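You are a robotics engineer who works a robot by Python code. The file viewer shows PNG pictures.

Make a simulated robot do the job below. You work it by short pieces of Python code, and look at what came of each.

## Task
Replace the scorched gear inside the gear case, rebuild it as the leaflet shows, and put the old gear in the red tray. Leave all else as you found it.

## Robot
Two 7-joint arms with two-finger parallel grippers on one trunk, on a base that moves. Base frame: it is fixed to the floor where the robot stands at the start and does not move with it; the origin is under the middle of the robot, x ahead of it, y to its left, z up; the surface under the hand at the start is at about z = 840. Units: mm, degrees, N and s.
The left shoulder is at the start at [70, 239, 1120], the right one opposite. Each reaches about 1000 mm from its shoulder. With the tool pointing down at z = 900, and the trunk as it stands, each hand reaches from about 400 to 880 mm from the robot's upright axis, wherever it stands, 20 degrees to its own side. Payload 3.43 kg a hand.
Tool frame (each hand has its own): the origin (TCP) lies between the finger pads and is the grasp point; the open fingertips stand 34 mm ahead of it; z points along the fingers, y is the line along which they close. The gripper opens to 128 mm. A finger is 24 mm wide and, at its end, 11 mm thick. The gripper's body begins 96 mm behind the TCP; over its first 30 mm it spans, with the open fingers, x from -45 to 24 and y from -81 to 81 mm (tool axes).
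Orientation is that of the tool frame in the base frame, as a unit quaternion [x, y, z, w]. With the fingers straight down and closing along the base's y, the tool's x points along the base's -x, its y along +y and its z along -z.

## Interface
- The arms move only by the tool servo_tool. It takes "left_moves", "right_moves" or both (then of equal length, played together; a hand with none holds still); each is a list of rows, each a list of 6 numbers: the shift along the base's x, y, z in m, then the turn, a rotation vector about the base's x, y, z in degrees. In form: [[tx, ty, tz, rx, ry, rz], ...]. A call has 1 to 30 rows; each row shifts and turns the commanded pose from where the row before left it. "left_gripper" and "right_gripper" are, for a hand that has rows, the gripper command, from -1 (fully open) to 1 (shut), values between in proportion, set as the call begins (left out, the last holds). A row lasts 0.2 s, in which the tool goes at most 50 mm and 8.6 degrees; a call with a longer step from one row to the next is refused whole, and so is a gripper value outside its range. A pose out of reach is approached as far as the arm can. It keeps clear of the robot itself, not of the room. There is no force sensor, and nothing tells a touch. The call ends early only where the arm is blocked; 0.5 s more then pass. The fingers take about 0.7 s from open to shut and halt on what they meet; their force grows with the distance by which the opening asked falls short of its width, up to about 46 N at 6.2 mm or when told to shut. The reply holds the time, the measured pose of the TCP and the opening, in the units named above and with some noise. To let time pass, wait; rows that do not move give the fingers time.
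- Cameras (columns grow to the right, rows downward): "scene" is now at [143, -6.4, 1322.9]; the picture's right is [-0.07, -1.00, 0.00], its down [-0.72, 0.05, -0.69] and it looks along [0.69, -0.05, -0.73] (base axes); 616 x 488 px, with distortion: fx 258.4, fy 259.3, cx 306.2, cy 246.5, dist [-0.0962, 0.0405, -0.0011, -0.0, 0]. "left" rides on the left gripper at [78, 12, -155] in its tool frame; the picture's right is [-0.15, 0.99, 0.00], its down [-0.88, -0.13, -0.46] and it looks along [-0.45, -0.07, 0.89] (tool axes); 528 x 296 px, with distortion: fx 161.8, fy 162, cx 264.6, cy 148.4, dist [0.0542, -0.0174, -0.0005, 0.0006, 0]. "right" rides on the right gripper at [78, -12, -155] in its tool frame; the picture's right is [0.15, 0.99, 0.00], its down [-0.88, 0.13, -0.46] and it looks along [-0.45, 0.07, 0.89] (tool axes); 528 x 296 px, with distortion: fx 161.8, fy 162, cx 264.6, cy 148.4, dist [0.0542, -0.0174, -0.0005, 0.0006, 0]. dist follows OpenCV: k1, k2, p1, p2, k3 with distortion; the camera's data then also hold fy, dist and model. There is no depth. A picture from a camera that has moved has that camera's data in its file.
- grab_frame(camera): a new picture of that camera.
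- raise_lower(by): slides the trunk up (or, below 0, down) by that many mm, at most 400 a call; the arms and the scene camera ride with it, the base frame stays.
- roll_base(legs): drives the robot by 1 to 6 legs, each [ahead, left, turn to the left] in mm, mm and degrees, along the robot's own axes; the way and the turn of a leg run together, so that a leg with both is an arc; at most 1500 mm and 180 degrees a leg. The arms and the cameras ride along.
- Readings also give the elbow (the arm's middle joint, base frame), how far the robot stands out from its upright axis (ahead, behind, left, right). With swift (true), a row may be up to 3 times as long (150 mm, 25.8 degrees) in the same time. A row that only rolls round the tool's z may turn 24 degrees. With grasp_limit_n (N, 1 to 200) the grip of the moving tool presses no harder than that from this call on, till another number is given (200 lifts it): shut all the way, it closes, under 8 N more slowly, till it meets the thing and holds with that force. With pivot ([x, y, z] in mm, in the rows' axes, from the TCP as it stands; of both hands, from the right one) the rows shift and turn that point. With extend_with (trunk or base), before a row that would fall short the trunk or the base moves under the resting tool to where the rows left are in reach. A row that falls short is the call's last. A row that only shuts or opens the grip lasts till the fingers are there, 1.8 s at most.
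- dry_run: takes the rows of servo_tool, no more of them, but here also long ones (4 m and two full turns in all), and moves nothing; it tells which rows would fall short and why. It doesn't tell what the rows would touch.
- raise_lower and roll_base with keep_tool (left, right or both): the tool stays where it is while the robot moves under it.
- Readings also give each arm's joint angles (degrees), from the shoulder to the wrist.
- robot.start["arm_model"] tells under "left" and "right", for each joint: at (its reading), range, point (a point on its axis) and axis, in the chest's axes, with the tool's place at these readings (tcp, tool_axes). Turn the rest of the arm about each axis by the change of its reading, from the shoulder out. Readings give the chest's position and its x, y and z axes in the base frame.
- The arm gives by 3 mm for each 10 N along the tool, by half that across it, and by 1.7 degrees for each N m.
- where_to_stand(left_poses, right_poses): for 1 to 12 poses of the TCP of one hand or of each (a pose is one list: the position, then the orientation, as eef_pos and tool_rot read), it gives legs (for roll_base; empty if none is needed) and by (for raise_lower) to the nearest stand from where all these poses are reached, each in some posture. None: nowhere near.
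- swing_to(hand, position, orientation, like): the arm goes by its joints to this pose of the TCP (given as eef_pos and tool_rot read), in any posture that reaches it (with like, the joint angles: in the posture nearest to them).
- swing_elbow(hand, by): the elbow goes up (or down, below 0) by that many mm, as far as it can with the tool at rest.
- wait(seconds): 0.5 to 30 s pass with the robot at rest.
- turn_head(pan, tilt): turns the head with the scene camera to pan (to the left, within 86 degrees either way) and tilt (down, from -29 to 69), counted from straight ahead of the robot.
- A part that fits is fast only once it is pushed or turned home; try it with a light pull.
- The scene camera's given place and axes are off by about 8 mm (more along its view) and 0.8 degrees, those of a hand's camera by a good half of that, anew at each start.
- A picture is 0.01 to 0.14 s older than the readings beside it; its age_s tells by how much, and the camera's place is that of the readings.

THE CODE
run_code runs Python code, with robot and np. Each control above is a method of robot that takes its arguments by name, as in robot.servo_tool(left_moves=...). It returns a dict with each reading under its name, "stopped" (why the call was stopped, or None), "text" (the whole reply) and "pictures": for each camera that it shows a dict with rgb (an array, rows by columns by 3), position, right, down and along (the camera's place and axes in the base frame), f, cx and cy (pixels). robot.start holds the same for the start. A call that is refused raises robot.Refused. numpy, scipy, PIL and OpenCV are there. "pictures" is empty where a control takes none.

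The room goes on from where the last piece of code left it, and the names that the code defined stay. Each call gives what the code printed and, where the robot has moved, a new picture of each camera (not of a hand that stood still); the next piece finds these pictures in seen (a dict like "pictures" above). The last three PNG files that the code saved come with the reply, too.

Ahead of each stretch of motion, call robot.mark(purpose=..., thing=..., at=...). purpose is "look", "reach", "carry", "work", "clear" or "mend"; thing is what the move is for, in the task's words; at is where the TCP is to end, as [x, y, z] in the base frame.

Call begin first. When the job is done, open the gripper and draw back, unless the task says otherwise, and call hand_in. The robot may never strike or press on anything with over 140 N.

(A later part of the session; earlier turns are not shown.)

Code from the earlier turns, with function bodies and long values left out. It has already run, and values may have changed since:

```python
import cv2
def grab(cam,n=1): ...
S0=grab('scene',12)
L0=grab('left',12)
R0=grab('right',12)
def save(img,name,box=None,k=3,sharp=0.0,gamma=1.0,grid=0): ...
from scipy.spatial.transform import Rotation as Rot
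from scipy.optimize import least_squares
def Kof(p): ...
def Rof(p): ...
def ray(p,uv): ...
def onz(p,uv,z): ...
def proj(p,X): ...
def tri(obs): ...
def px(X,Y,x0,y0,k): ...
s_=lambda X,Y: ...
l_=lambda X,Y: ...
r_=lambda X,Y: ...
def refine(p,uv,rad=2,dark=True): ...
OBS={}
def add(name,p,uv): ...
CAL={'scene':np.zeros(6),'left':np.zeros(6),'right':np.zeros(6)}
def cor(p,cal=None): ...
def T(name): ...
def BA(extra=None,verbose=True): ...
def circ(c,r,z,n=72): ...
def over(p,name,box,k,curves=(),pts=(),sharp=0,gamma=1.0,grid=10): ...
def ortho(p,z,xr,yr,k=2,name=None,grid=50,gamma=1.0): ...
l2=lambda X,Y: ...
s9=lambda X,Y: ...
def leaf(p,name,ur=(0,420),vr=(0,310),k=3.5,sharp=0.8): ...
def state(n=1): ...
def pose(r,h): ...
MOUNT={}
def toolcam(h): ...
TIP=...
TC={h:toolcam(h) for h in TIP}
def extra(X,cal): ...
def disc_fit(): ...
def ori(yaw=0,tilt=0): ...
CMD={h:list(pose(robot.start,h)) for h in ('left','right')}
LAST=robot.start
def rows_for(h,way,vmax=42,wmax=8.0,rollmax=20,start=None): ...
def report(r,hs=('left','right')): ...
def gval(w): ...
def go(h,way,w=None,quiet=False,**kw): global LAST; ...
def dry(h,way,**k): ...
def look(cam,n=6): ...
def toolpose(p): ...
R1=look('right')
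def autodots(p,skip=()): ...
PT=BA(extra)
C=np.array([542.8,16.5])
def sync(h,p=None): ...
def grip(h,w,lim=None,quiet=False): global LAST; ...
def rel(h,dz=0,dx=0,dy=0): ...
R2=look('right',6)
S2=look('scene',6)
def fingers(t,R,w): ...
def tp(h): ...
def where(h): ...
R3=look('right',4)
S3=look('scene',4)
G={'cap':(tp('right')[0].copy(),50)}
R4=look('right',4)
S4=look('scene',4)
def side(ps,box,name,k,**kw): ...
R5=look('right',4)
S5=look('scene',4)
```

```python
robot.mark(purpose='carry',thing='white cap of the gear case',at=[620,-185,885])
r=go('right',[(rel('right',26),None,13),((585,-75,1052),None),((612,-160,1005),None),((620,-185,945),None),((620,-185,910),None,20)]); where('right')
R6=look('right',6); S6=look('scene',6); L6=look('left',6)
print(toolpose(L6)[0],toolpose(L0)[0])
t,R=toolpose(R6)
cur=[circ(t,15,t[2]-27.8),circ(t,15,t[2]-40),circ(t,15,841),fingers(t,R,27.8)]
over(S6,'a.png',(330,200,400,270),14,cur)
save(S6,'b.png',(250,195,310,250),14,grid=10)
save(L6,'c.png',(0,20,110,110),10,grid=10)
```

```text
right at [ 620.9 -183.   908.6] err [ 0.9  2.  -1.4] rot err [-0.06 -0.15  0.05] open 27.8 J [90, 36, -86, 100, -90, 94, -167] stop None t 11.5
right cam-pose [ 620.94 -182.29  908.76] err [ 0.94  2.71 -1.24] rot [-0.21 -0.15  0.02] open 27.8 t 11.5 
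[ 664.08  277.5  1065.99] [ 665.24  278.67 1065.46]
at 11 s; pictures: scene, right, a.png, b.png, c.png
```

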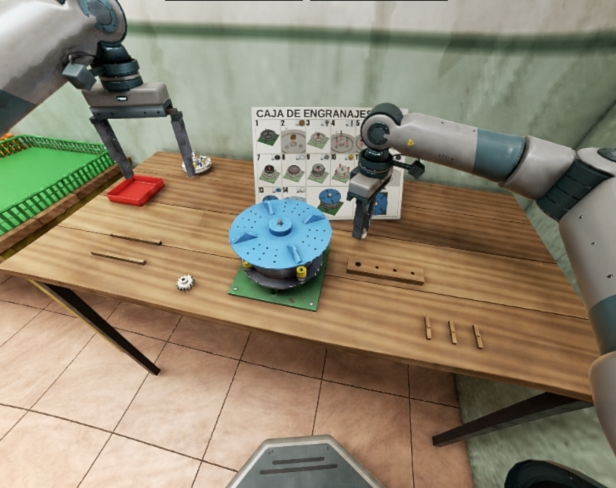

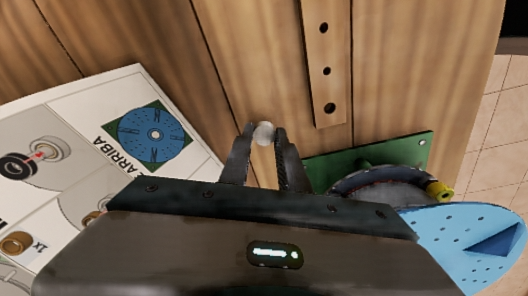

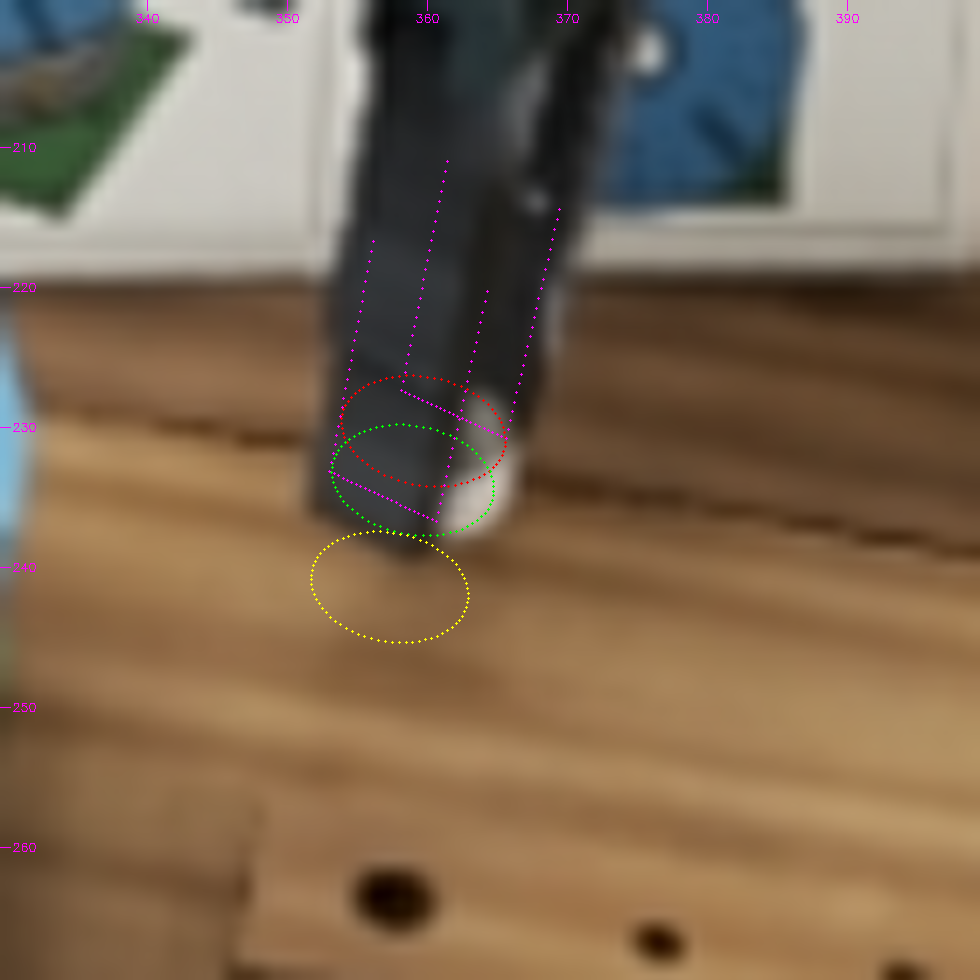

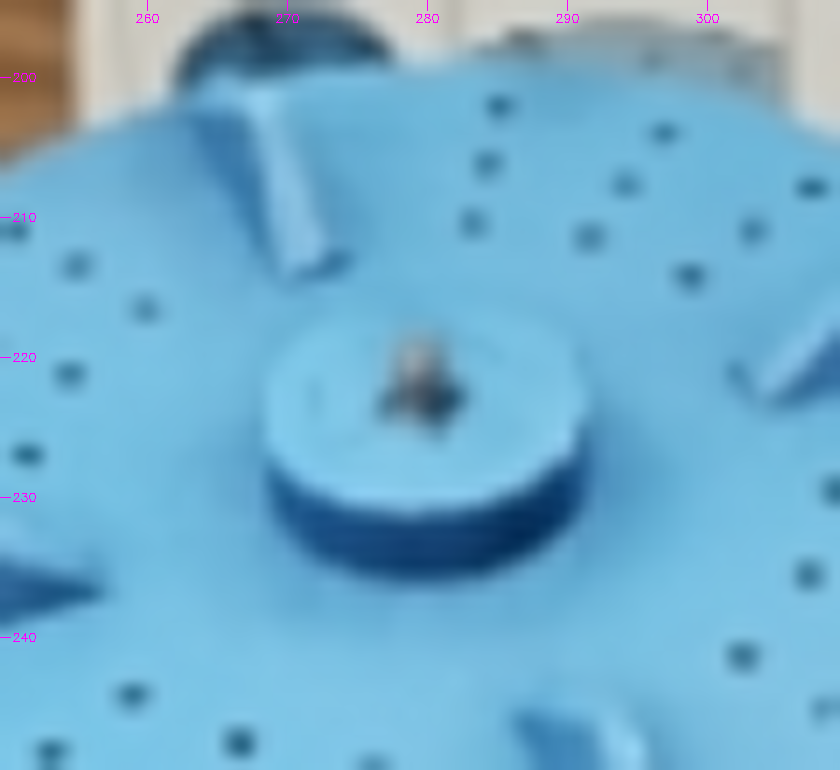

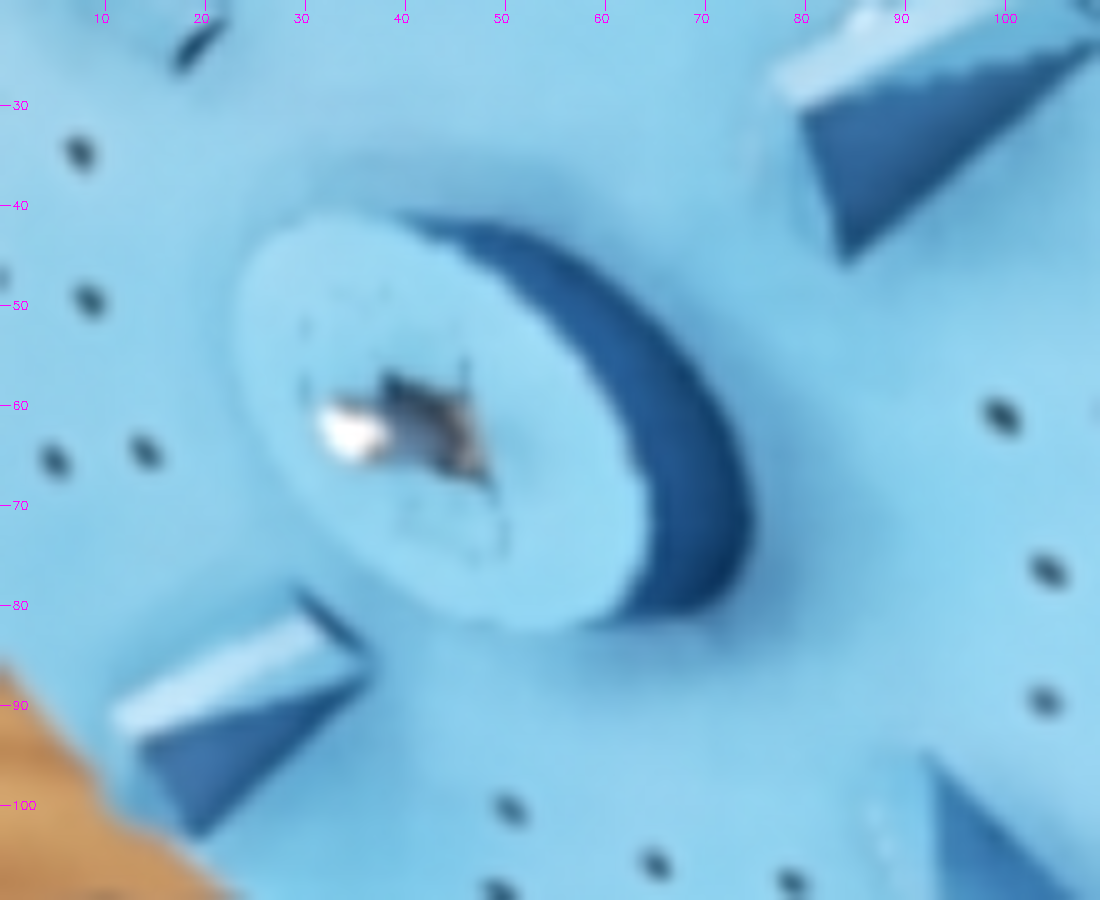

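```python
def meas(h):
    t,R=tp(h); t2,R2=pose(LAST,h); return (t+t2)/2
def wh(h,tag=''):
    t=meas(h); R=pose(LAST,h)[1]; e=Rot.from_matrix(R@CMD[h][1].T).as_rotvec(degrees=True)
    print(tag,h,t.round(1),'err',(t-CMD[h][0]).round(1),'rot',e.round(1),'open',LAST[h+'_opening'],'J',np.round(LAST[h+'_joint angles']).astype(int).tolist(),'t',LAST['time'],LAST['stopped'] or ''); return t
def mv(h,way,w=None,tag='',**kw):
    go(h,way,w,quiet=True,**kw); return wh(h,tag)
def gp(h,w,lim=None,tag='grip'):
    grip(h,w,lim,quiet=True); return wh(h,tag)
mv('right',[((620,-185,888),None,12),((620,-185,881.5),None,3.5)])
R7=look('right',4)
side([R6,R7],(210,80,320,170),'a.png',7)
```

```text
right [ 620.6 -184.6  882.4] err [0.6 0.4 0.9] rot [-0.1 -0.2  0.1] open 27.8 J [88, 37, -87, 100, -92, 92, -167] t 12.8
at 13 s; pictures: scene, right, a.png
```

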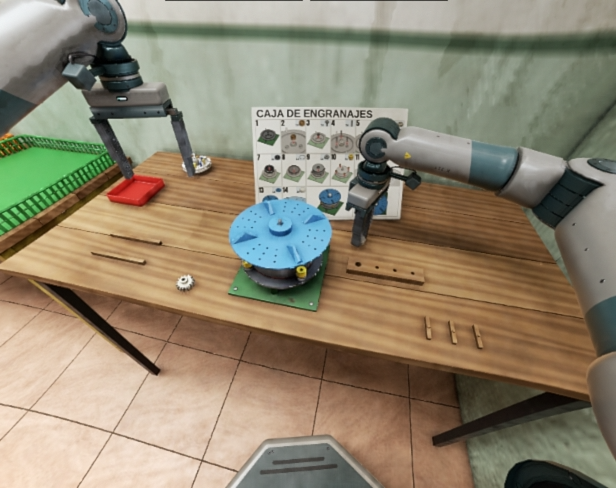

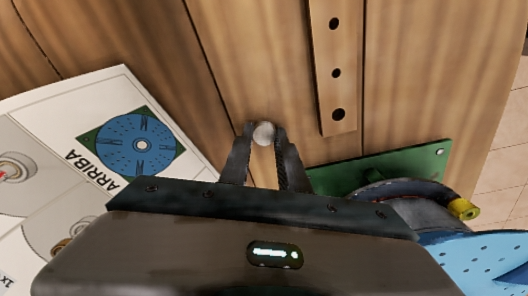

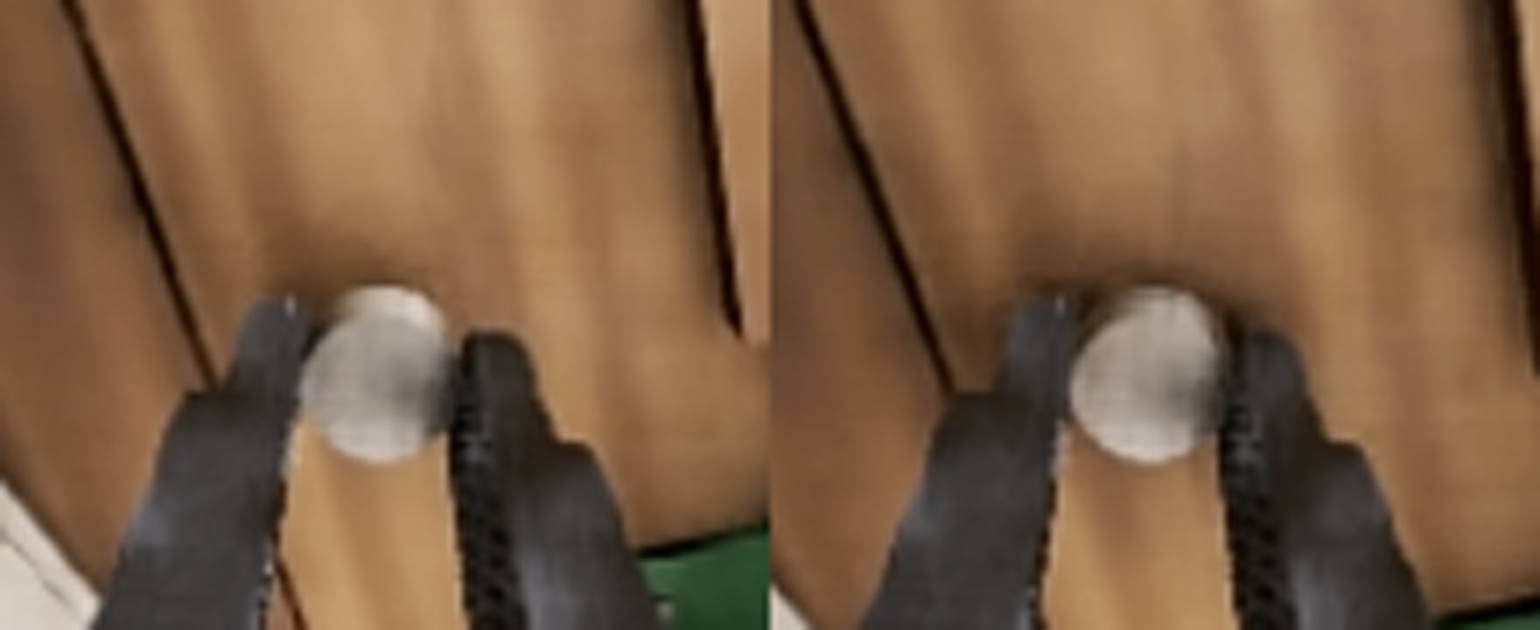

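```python
def snap(name,p,rad=3,dark=True,guess=None,tol=3):
    uv=proj(cor(p),PT[name])[0] if guess is None else np.array(guess,float)
    u2=refine(p,refine(p,uv,rad,dark),rad,dark); print(name,uv.round(1),u2.round(1))
    if np.linalg.norm(u2-uv)<tol: add(name,p,u2)
for p in (R6,R7):
    snap('h0',p,7); snap('h1',p,6); snap('h2',p,6)
for h in ('h0','h1','h2','h3'): snap(h,S6,4)
save(R6,'a.png',(290,110,528,240),6,grid=10,gamma=0.7)
save(R7,'b.png',(290,110,528,240),6,grid=10,gamma=0.7)
save(R6,'c.png',(0,40,240,260),5,grid=10)
```

```text
h0 [329.8 107.4] [329.5 107.9]
h1 [327.4  69.7] [326.4  70.6]
h2 [324.5  26.1] [323.4  27.3]
h0 [338.1 114.2] [338.5 114. ]
h1 [336.4  72.4] [335.8  72.8]
h2 [334.3  22.4] [333.5  23.3]
h0 [357.8 263.5] [357.6 263.7]
h1 [376.6 266.9] [376.6 266.9]
h2 [394.3 269.7] [394.4 269.9]
h3 [412.1 272.8] [412.2 272.8]
at 13 s; pictures: a.png, b.png, c.png
```

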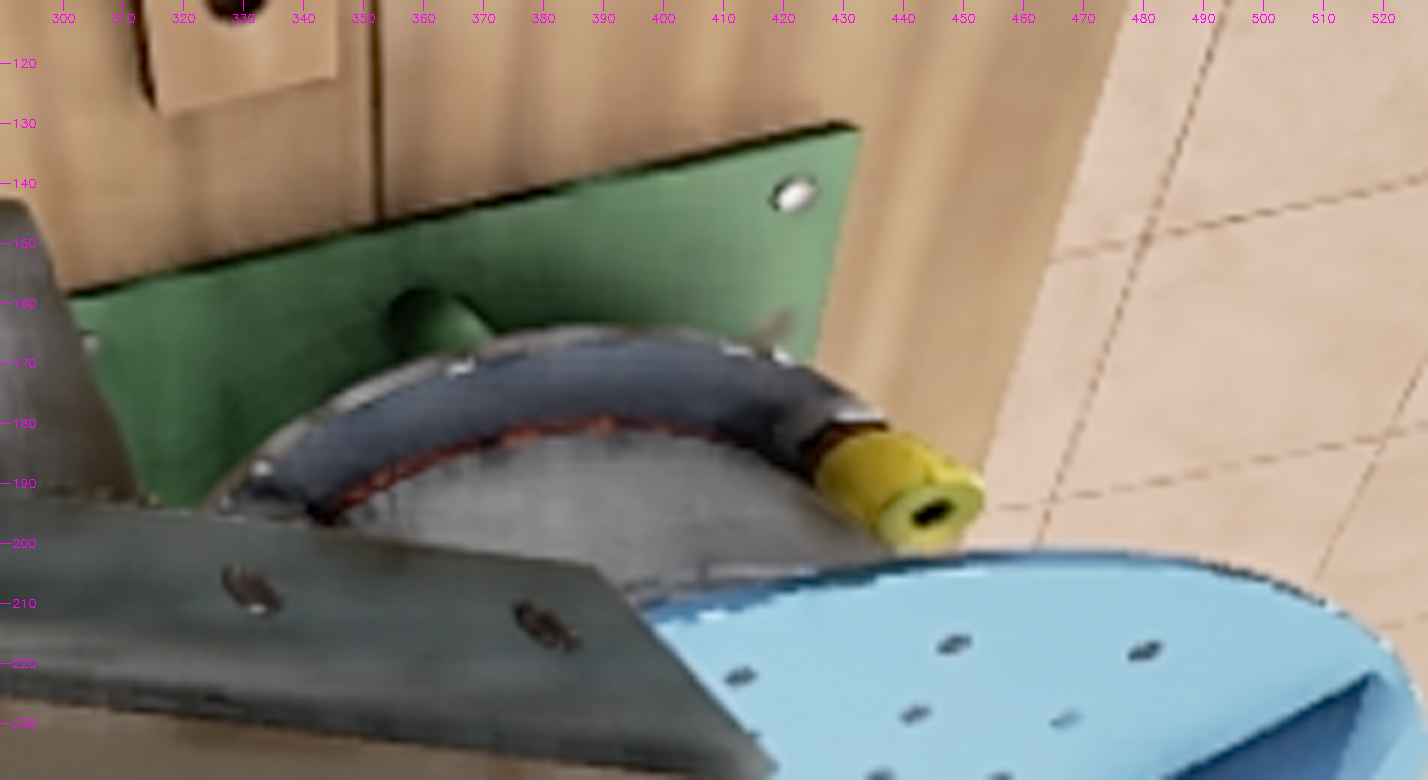

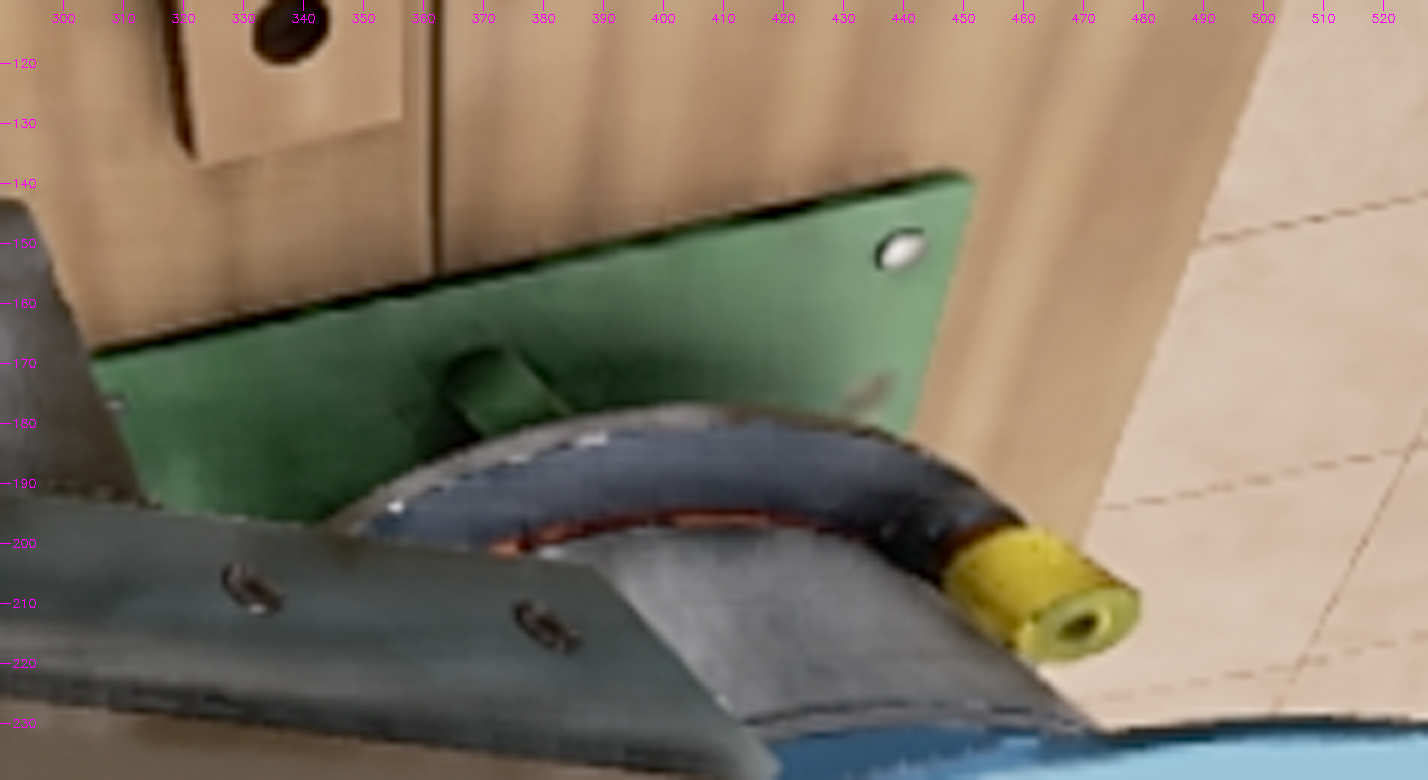

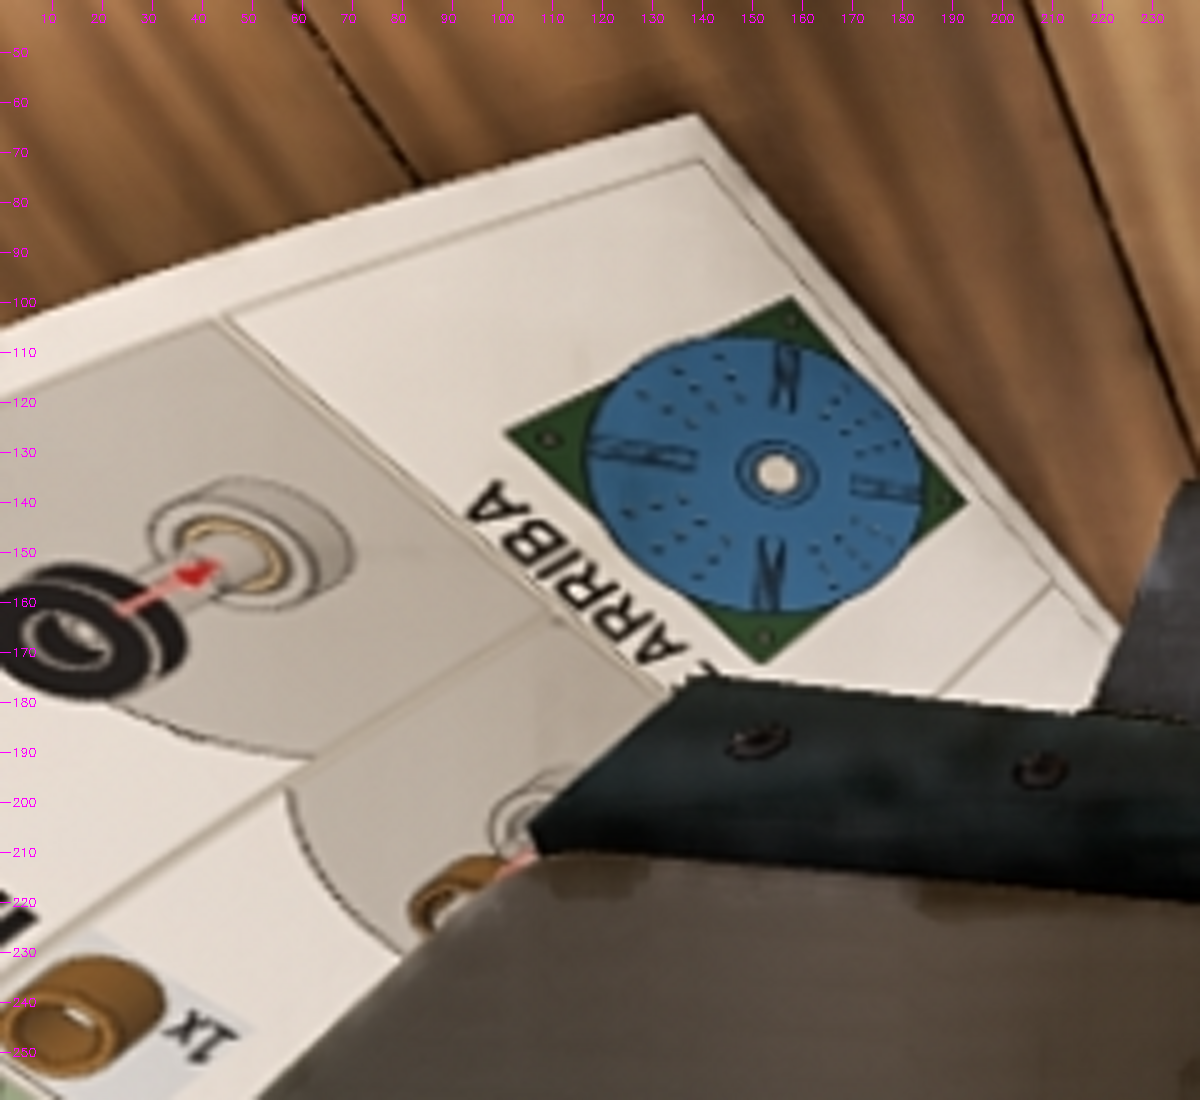

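```python
from scipy.sparse import lil_matrix
def cor(p,cal=None,dv=None):
    c=(cal or CAL)[p['cam']]; q=dict(p); R=Rof(p)
    dv=p.get('dv',np.zeros(6)) if dv is None else dv
    q['position']=np.array(p['position'])+R@c[:3]+dv[:3]; R2=R@Rot.from_rotvec(np.radians(c[3:]+dv[3:])).as_matrix()
    q['right'],q['down'],q['along']=R2.T; return q
def BA(extra=None,verbose=True):
    names=[n for n in OBS if len(OBS[n])>1]
    X0=np.array([T(n)[0] for n in names]); cams=['scene','left','right']
    views={}
    for i,n in enumerate(names):
        for p,uv in OBS[n]: views.setdefault(id(p),[p,[],[]]); views[id(p)][1].append(i); views[id(p)][2].append(uv)
    V=list(views.values()); nv=len(V); sg=np.array([.55,.55,.55,.07,.07,.07])
    def f(x):
        cal={c:x[6*i:6*i+6] for i,c in enumerate(cams)}; dv=x[18:18+6*nv].reshape(-1,6); X=x[18+6*nv:].reshape(-1,3); r=[]
        for j,(p,idx,uv) in enumerate(V): r.append(((proj(cor(p,cal,dv[j]),X[idx])-np.array(uv))/0.25).ravel())
        r.append((dv/sg).ravel())
        r.append(cal['scene']/np.array([4,4,7,.6,.6,.6]))
        for c in cams[1:]: r.append(cal[c]/np.array([2.5,2.5,3.5,.35,.35,.35]))
        if extra: r.append(np.array(extra(dict(zip(names,X)),cal)).ravel())
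        return np.concatenate(r)
    x0=np.concatenate([CAL[c] for c in cams]+[v[0].get('dv',np.zeros(6)) for v in V]+[X0.ravel()])
    o=least_squares(f,x0,loss='soft_l1',f_scale=2,max_nfev=12)
    for i,c in enumerate(cams): CAL[c]=o.x[6*i:6*i+6]
    for j,v in enumerate(V): v[0]['dv']=o.x[18+6*j:24+6*j]
    if verbose: print('rms',np.sqrt(np.mean(o.fun**2)),CAL)
    return dict(zip(names,o.x[18+6*nv:].reshape(-1,3)))
a_=lambda X,Y:px(X,Y,290,110,6)
add('sNR',R6,a_(794,194)); add('sNR',R7,a_(901,249)); add('nutNR',R6,a_(932,512)); add('nutNR',R7,a_(1078,625))
add('pcNR',R6,a_(860,128)); add('pcNR',R7,a_(975,181)); add('pcNR',S0,s_(1015,1252))
add('pcNRb',R6,a_(840,119)); add('pcNRb',R7,a_(953,168)); add('pcNRb',S0,s_(1014,1268))
add('leafBR',R6,px(696,114,0,40,5)); add('leafBR',S0,s9(1397,1068)); add('leafBR',L0,l2(1295,832))
for n in ('sNR','sNL'): snap(n,S6,2,False)
import time; t0=time.time()
PT=BA(extra); print(time.time()-t0,disc_fit())
for n in PT:
    if not n.startswith('dot'): print(n,PT[n],np.abs(np.array(T(n)[1])).max())
print(R7['dv'],toolpose(R7)[0]+R7['dv'][:3])
```

```text
sNR [310.9 303.5] [310.8 303.6]
sNL [234.9 288.4] [234.9 288.4]
rms 0.4260186618330203 {'scene': array([-0.87,  2.72,  2.44,  0.96,  0.35, -0.75]), 'left': array([-2.43, -4.76,  3.86, -0.02, -0.06,  0.27]), 'right': array([ 0.23,  1.42, -2.99, -0.28,  0.4 , -0.17])}
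4.155497789382935 (array([543.39,  16.76,  59.9 ,  74.91,  89.9 ]), np.float64(965.7594719474865))
sNL [483.95 123.29 846.1 ] 0.1
sNR [436.5  -42.07 846.07] 0.2
gear [506.03 241.38 859.07] 0.1
cap [543.46  17.11 991.87] 0.3
nutNR [471.34 -22.69 917.9 ] 0.5
h0 [ 533.19 -162.27  854.44] 0.6
h1 [ 520.94 -205.22  853.8 ] 0.1
h2 [ 509.36 -245.3   853.86] 0.2
h3 [ 497.53 -285.65  853.91] 0.0
pcNR [420.89 -51.55 845.2 ] 0.3
pcNRb [420.32 -51.62 839.62] 0.2
leafBR [ 706.64 -326.52  844.61] 0.2
[ 0.28 -0.17  0.37 -0.02 -0.02 -0.03] [ 620.68 -184.1   882.69]
at 13 s; pictures: none, as the robot has not moved
```

```python
PARK={'cap':(np.array([620.6,-184.4,882.5]),50)}
def go2(wl,wr,gl=None,gr=None,**kw):
    global LAST
    rl,pl,Rl=rows_for('left',wl); rr,pr,Rr=rows_for('right',wr)
    n=max(len(rl),len(rr)); rl+=[[0]*6]*(n-len(rl)); rr+=[[0]*6]*(n-len(rr))
    a={}
    if gl is not None: a['left_gripper']=gval(gl)
    if gr is not None: a['right_gripper']=gval(gr)
    for i in range(0,n,30):
        r=robot.servo_tool(left_moves=rl[i:i+30],right_moves=rr[i:i+30],**a,**kw); LAST=r
        if r['stopped']: print(r['text']); break
    CMD['left']=[pl,Rl]; CMD['right']=[pr,Rr]; wh('left'); wh('right')
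C=np.array([543.4,16.8])
CMD['left'][0]=np.array([664.6,278.6,1064.8])
dry('left',[((C[0],C[1],1040),ori(-20)),((C[0],C[1],1004),None),((C[0],C[1],1060),None),((725,245,1050),None),((725,245,890),None)])
robot.mark(purpose='clear',thing='white cap of the gear case',at=[590,-215,1000])
gp('right',44)
R8=look('right',4)
robot.mark(purpose='reach',thing='blue disc of the gear case',at=[C[0],C[1],1004])
go2([((C[0],C[1],1040),ori(-20))],[((620,-185,920),None,20),((590,-215,1000),ori(15))],gl=64)
L1=look('left',6); S7=look('scene',6); R9=look('right',6)
t,R=toolpose(L1)
over(L1,'a.png',(180,30,350,190),7,[circ(C,104.5,965.8,144),circ(C,23.5,965.8),circ(C,23.5,980),circ(C,3,990),fingers(t,R,64)])
side([R7,R8],(210,80,320,170),'b.png',7)
```

```text
21 every row is in reach
grip right [ 620.7 -184.5  882.3] err [0.7 0.5 0.8] rot [-0.1 -0.2  0.1] open 43.6 J [88, 37, -87, 100, -92, 92, -167] t 13.3 
 left [ 542.5   16.6 1041.5] err [-0.9 -0.2  1.5] rot [-0.  -0.2  0.1] open 64.2 J [105, 19, -85, 102, 106, -96, 64] t 15.9 
 right [ 593.4 -214.9 1000.6] err [3.4 0.1 0.6] rot [-0.   0.1  0.1] open 43.6 J [98, 41, -83, 104, -81, 100, -132] t 15.9
at 16 s; pictures: scene, right, left, a.png, b.png
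```

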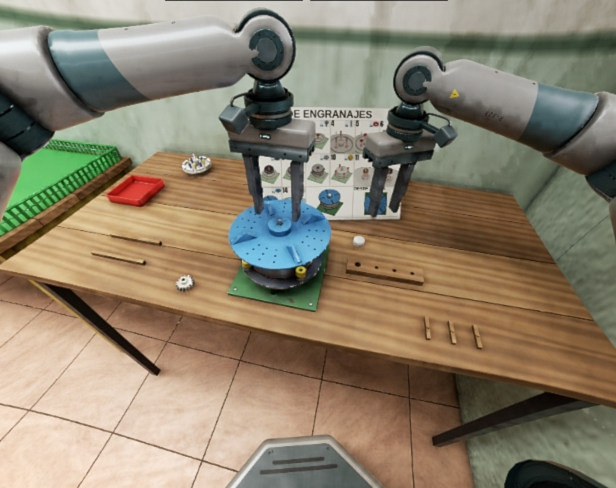

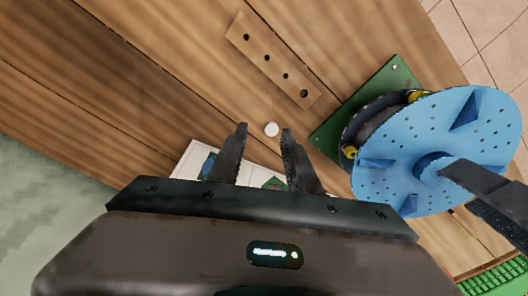

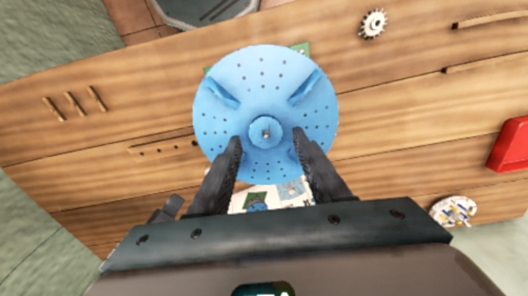

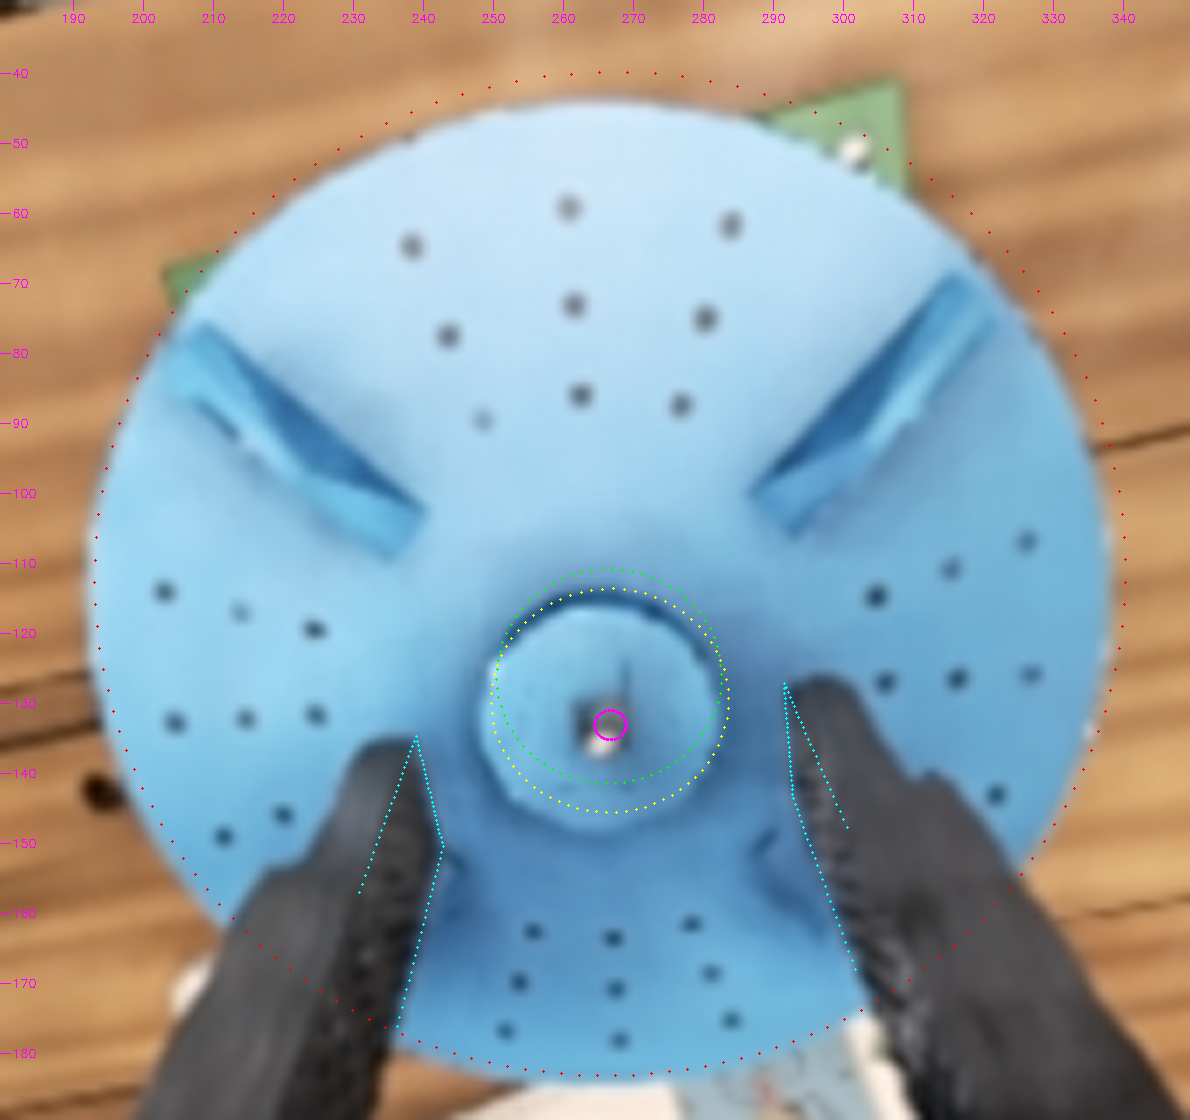

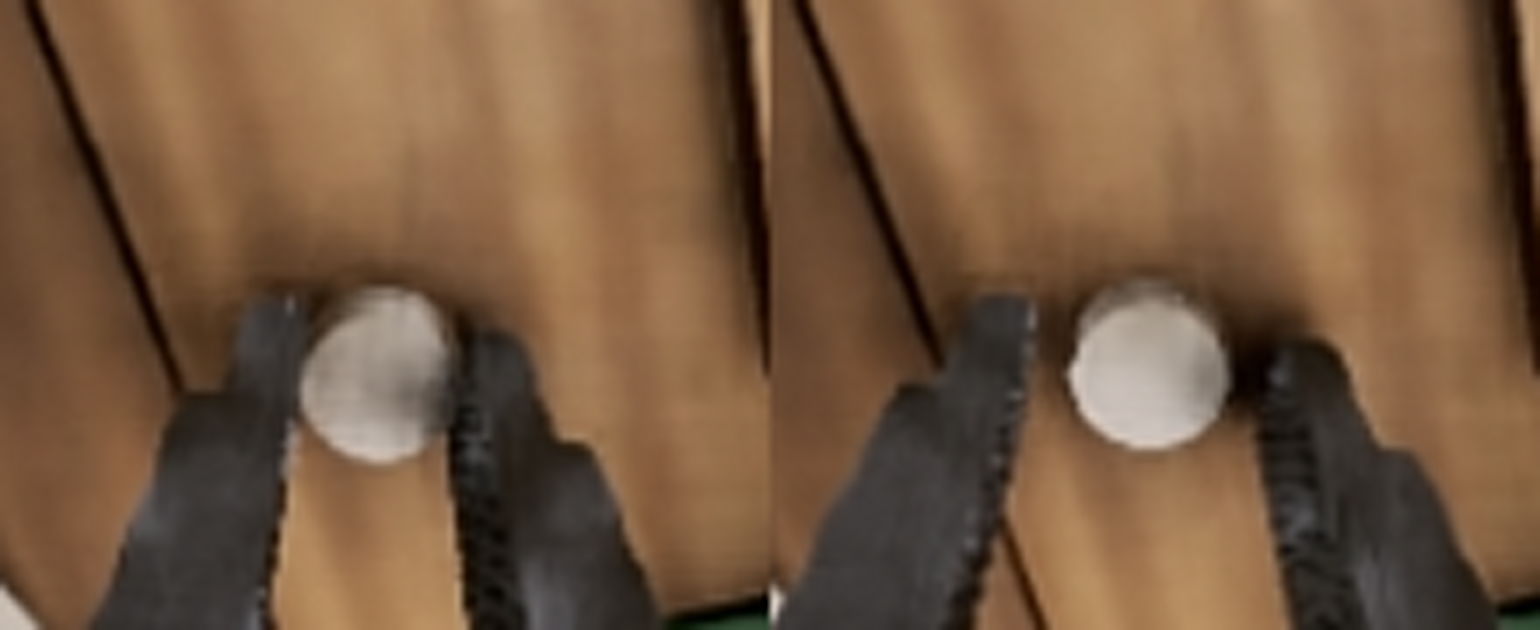

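```python
def rotz(X,c,a):
    X=np.array(X,float); Y=X.copy(); Y[...,:2]=(X[...,:2]-c)@Rot.from_euler('z',a,degrees=True).as_matrix()[:2,:2].T+c; return Y
dn=[k for k in PT if k.startswith('dot')]
from scipy.ndimage import map_coordinates
def dotscore(p,X,sh=(0,0)):
    g=p['f32'].mean(2); g=cv2.GaussianBlur(g,(0,0),2.5)-cv2.GaussianBlur(g,(0,0),0.7); uv=proj(cor(p),X)+sh
    return np.clip(map_coordinates(g,[uv[:,1],uv[:,0]],order=1),-3,12).sum()
X=np.array([PT[k] for k in dn])
angs=np.arange(-20,0,0.25); a0=angs[np.argmax([dotscore(S6,rotz(X,C,a)) for a in angs])]; print(a0)
def autoadd(p,names,X,search=5,rad=2):
    sh=max([(a,b) for a in np.arange(-search,search+.1,.5) for b in np.arange(-search,search+.1,.5)],key=lambda s:dotscore(p,X,s)); n=0
    for k,uv in zip(names,proj(cor(p),X)+sh):
        if not(4<uv[0]<p['rgb'].shape[1]-5 and 4<uv[1]<p['rgb'].shape[0]-5): continue
        w=p['f32'][int(round(uv[1]))-3:int(round(uv[1]))+4,int(round(uv[0]))-3:int(round(uv[0]))+4]
        ring=np.concatenate([w[0],w[-1],w[:,0],w[:,-1]])
        if (ring[:,2]-ring[:,0]).min()<25 or ring.mean(1).std()>9 or ring.mean()-w[1:-1,1:-1].mean(2).min()<15: continue
        u2=refine(p,refine(p,uv,rad),rad)
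        if np.linalg.norm(u2-uv)<1.8: add(k,p,u2); n+=1
    print(p['cam'],sh,n)
en=['e'+k[3:] for k in dn]; X2=rotz(X,C,a0)
for p in (S6,L6,L1,R9,R6): autoadd(p,en,X2)
def extra(X,cal):
    r=[]
    for h in TIP: r+=list(((proj(cor(TC[h],cal),[a for a,b in TIP[h]])-np.array([b for a,b in TIP[h]]))/0.5).ravel())
    r.append((X['sNL'][2]-X['sNR'][2])/0.3); r.append((X['h1'][2]-X['h3'][2])/0.3)
    z=np.array([X[n][2] for n in X if n.startswith('dot')]); r+=list((z-z.mean())/0.6)
    return r
for n in ('h1','h2','h3'): snap(n,L1,4,tol=5); snap(n,R9,4,tol=4)
snap('h0',R9,5,tol=4); snap('gear',L1,4,tol=6); snap('gear',L6,3); snap('sNL',L6,3,False); snap('sNR',R9,3,False,tol=4)
for n in ('h0','h1','h2','h3'): snap(n,S7,4)
for n in ('sNR','sNL'): snap(n,S7,2,False)
PT=BA(extra); print(disc_fit())
D=np.array([PT[n] for n in en if n in PT]); rr=np.array([int(n[-1])%3 for n in en if n in PT])
o=least_squares(lambda x:np.hypot(D[:,0]-x[0],D[:,1]-x[1])-x[2:][rr],[545,17,60,75,90]); print(o.x)
print(np.linalg.lstsq(np.c_[D[:,:2]-o.x[:2],np.ones(len(D))],D[:,2],rcond=None)[0]*[1000,1000,1])
for n in PT:
    if not n.startswith('dot') and n not in en: print(n,PT[n],np.abs(np.array(T(n)[1])).max())
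for n,p in dict(S0=S0,L0=L0,R0=R0,R1=R1,S6=S6,L6=L6,R6=R6,R7=R7,L1=L1,R9=R9,S7=S7).items(): print(n,p['dv'])
```

```text
-9.0
scene (np.float64(0.0), np.float64(0.0)) 32
left (np.float64(-1.0), np.float64(-0.5)) 4
left (np.float64(-1.0), np.float64(2.5)) 29
right (np.float64(-0.5), np.float64(0.5)) 16
right (np.float64(-1.5), np.float64(-1.0)) 2
h1 [176.3 145.8] [175.6 146.7]
h1 [285.3  73.8] [285.2  75.5]
h2 [159.2 149.3] [158.5 150.2]
h2 [266.5  55.3] [266.6  57.3]
h3 [142.2 152.8] [141.5 153.3]
h3 [245.5  34.3] [245.8  36.7]
h0 [303.6  91.6] [304.1  93.4]
gear [378.9  18.9] [377.1  22.6]
gear [231.1  17.7] [230.   17.2]
sNL [163.8  15.6] [162.8  14.8]
sNR [395.2  64.2] [394.2  66.3]
h0 [357.4 263.9] [357.2 263.9]
h1 [376.1 267.1] [376.1 267. ]
h2 [393.8 270. ] [393.9 270. ]
h3 [411.7 273. ] [411.7 273. ]
sNR [310.4 303.7] [310.3 303.7]
sNL [234.7 288.7] [234.6 288.7]
rms 0.5085302898653293 {'scene': array([-0.47,  2.72,  3.4 ,  1.01,  0.35, -0.75]), 'left': array([-2.69, -4.87,  3.89, -0.02,  0.06,  0.16]), 'right': array([ 0.18,  1.59, -3.16, -0.22,  0.35, -0.17])}
(array([543.67,  16.51,  59.82,  74.81,  89.79]), np.float64(965.832825577068))
[544.54  15.14  59.8   74.73  89.74]
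[  4.01  -8.32 965.31]
sNL [484.51 122.69 846.21] 0.2
sNR [437.31 -42.41 846.16] 0.4
gear [506.55 240.4  859.23] 0.6
cap [543.75  16.91 991.92] 0.3
nutNR [471.92 -22.8  917.75] 0.6
h0 [ 533.66 -162.37  854.74] 0.6
h1 [ 521.43 -205.41  854.13] 0.1
h2 [ 509.83 -245.41  854.21] 0.2
h3 [ 498.08 -285.72  854.08] 0.3
pcNR [421.53 -51.73 845.15] 0.3
pcNRb [420.96 -51.8  839.57] 0.2
leafBR [ 707.21 -326.86  844.49] 0.2
S0 [-0.05  0.34 -0.09 -0.    0.01 -0.02]
L0 [-0.2  -0.23 -0.29 -0.05 -0.08  0.06]
R0 [ 0.15  0.79 -0.02 -0.04  0.02  0.  ]
R1 [ 0.43 -0.09 -0.68 -0.03 -0.02 -0.03]
S6 [ 0.12 -0.36  0.    0.01 -0.    0.01]
L6 [ 1.03  0.31 -0.06 -0.03  0.08 -0.03]
R6 [ 0.01 -0.17 -0.06  0.04  0.01  0.01]
R7 [ 0.5  -0.08  0.28 -0.03 -0.05 -0.02]
L1 [-0.86  1.24  0.07  0.13  0.06 -0.04]
R9 [-1.06 -0.94  0.58  0.12  0.    0.02]
S7 [ 0.04 -0.04 -0.07 -0.    0.    0.  ]
at 16 s; pictures: none, as the robot has not moved
```

```python
def tool_c(p):
    t,R=toolpose(p); dv=p.get('dv',np.zeros(6))
    Rc=Rof(p); dR=Rc@Rot.from_rotvec(np.radians(dv[3:])).as_matrix()@Rc.T
    R2=dR@R; return np.array(p['position'])+dv[:3]-R2@MOUNT[p['cam']][0],R2
t,R=tool_c(L1); X=onz(cor(L1),(265.0,132.1),980.5); print(t,X,onz(cor(L1),(265.2,136.3),990))
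d=np.array([544.6,15.4])-t[:2]; print(d,CMD['left'][0])
mv('left',[(rel('left',1004-t[2],d[0],d[1]),None,16)])
gp('left',0)
L2=look('left',4); G['disc']=(meas('left'),-20)
robot.mark(purpose='carry',thing='blue disc of the gear case',at=[725,245,885])
mv('left',[(rel('left',8),None,4)])
L3=look('left',4); S8=look('scene',4)
side([L2,L3],(180,30,350,190),'a.png',4.5); side([S7,S8],(220,185,340,315),'b.png',6)
```

```text
[ 542.44   17.37 1041.97] [543.07  15.58 980.5 ] [545.18  14.69 990.  ]
[ 2.16 -1.97] [ 543.4   16.8 1040. ]
 left [ 545.3   14.  1003.2] err [-0.2 -0.8  1.2] rot [-0.  -0.1  0.1] open 64.2 J [102, 19, -87, 103, 102, -94, 65] t 16.9 
grip left [ 546.    14.  1002.8] err [ 0.4 -0.9  0.8] rot [ 0.2 -0.3  0.2] open 46.9 J [102, 19, -87, 103, 102, -94, 65] t 17.8 
 left [ 546.4   13.5 1010.4] err [ 0.8 -1.3  0.3] rot [ 0.1 -0.2  0.2] open 46.9 J [102, 19, -86, 102, 103, -95, 65] t 18.6
at 19 s; pictures: scene, left, a.png, b.png
```

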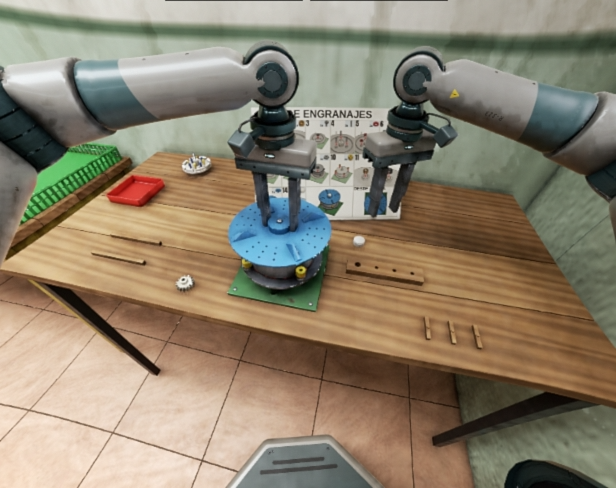

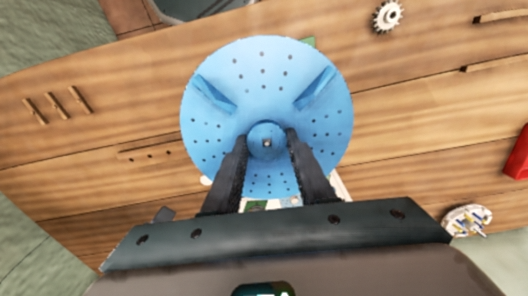

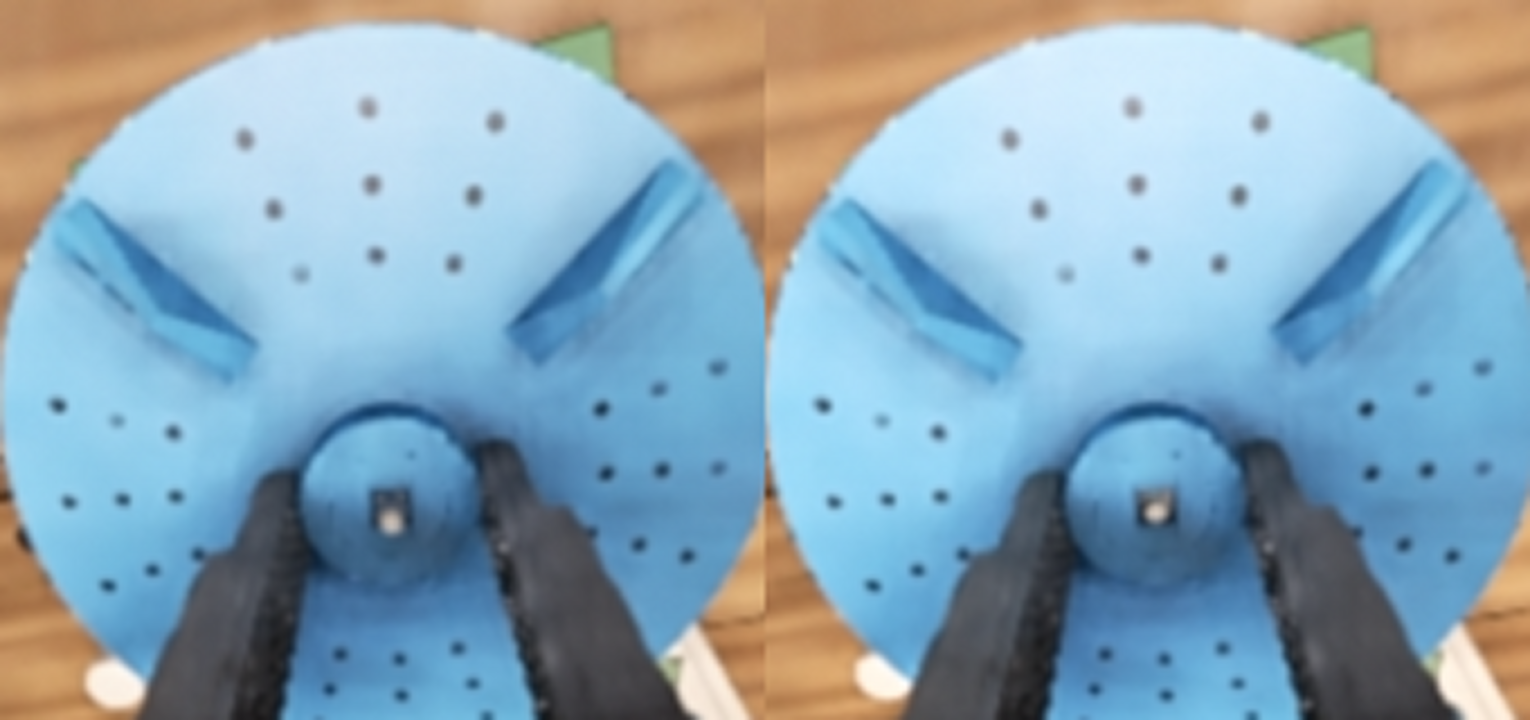

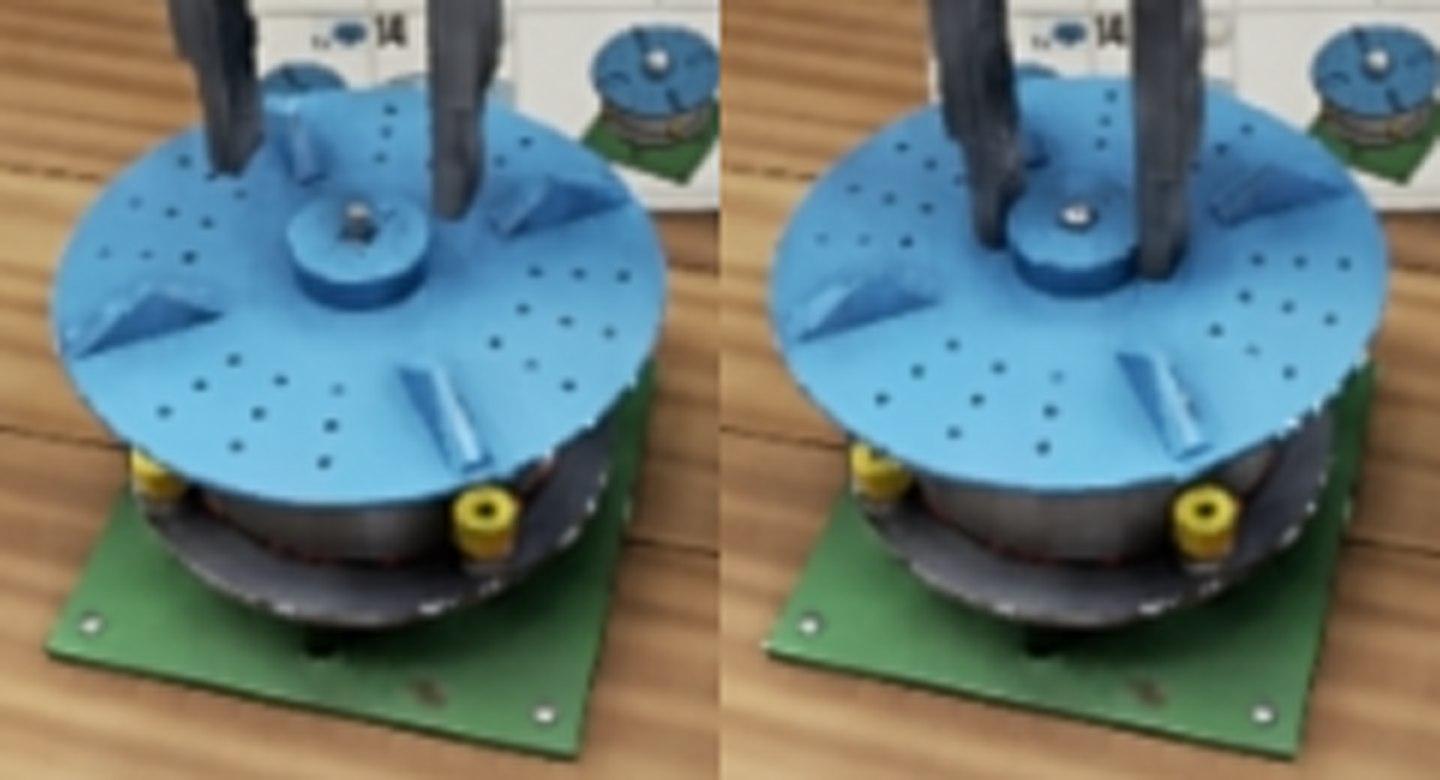

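```python
mv('left',[(rel('left',20),None,10),(rel('left',48),None,20),((640,150,1055),None),((700,228,1010),None),((705,235,950),None),((705,235,908),None,22)])
L4=look('left',6); S9=look('scene',8); R10=look('right',8)
save(S9,'a.png',(215,200,345,320),10,grid=10,gamma=0.8)
save(R10,'b.png',(300,45,500,200),7,grid=10,gamma=0.8)
save(L4,'c.png',(0,0,200,150),7,grid=10,gamma=0.8)
```

```text
left [704.1 235.3 909.4] err [-0.9  0.3  1.4] rot [ 0.1 -0.2  0.2] open 46.9 J [93, 34, -91, 81, 92, -91, 26] t 22.7
at 23 s; pictures: scene, left, a.png, b.png, c.png
```

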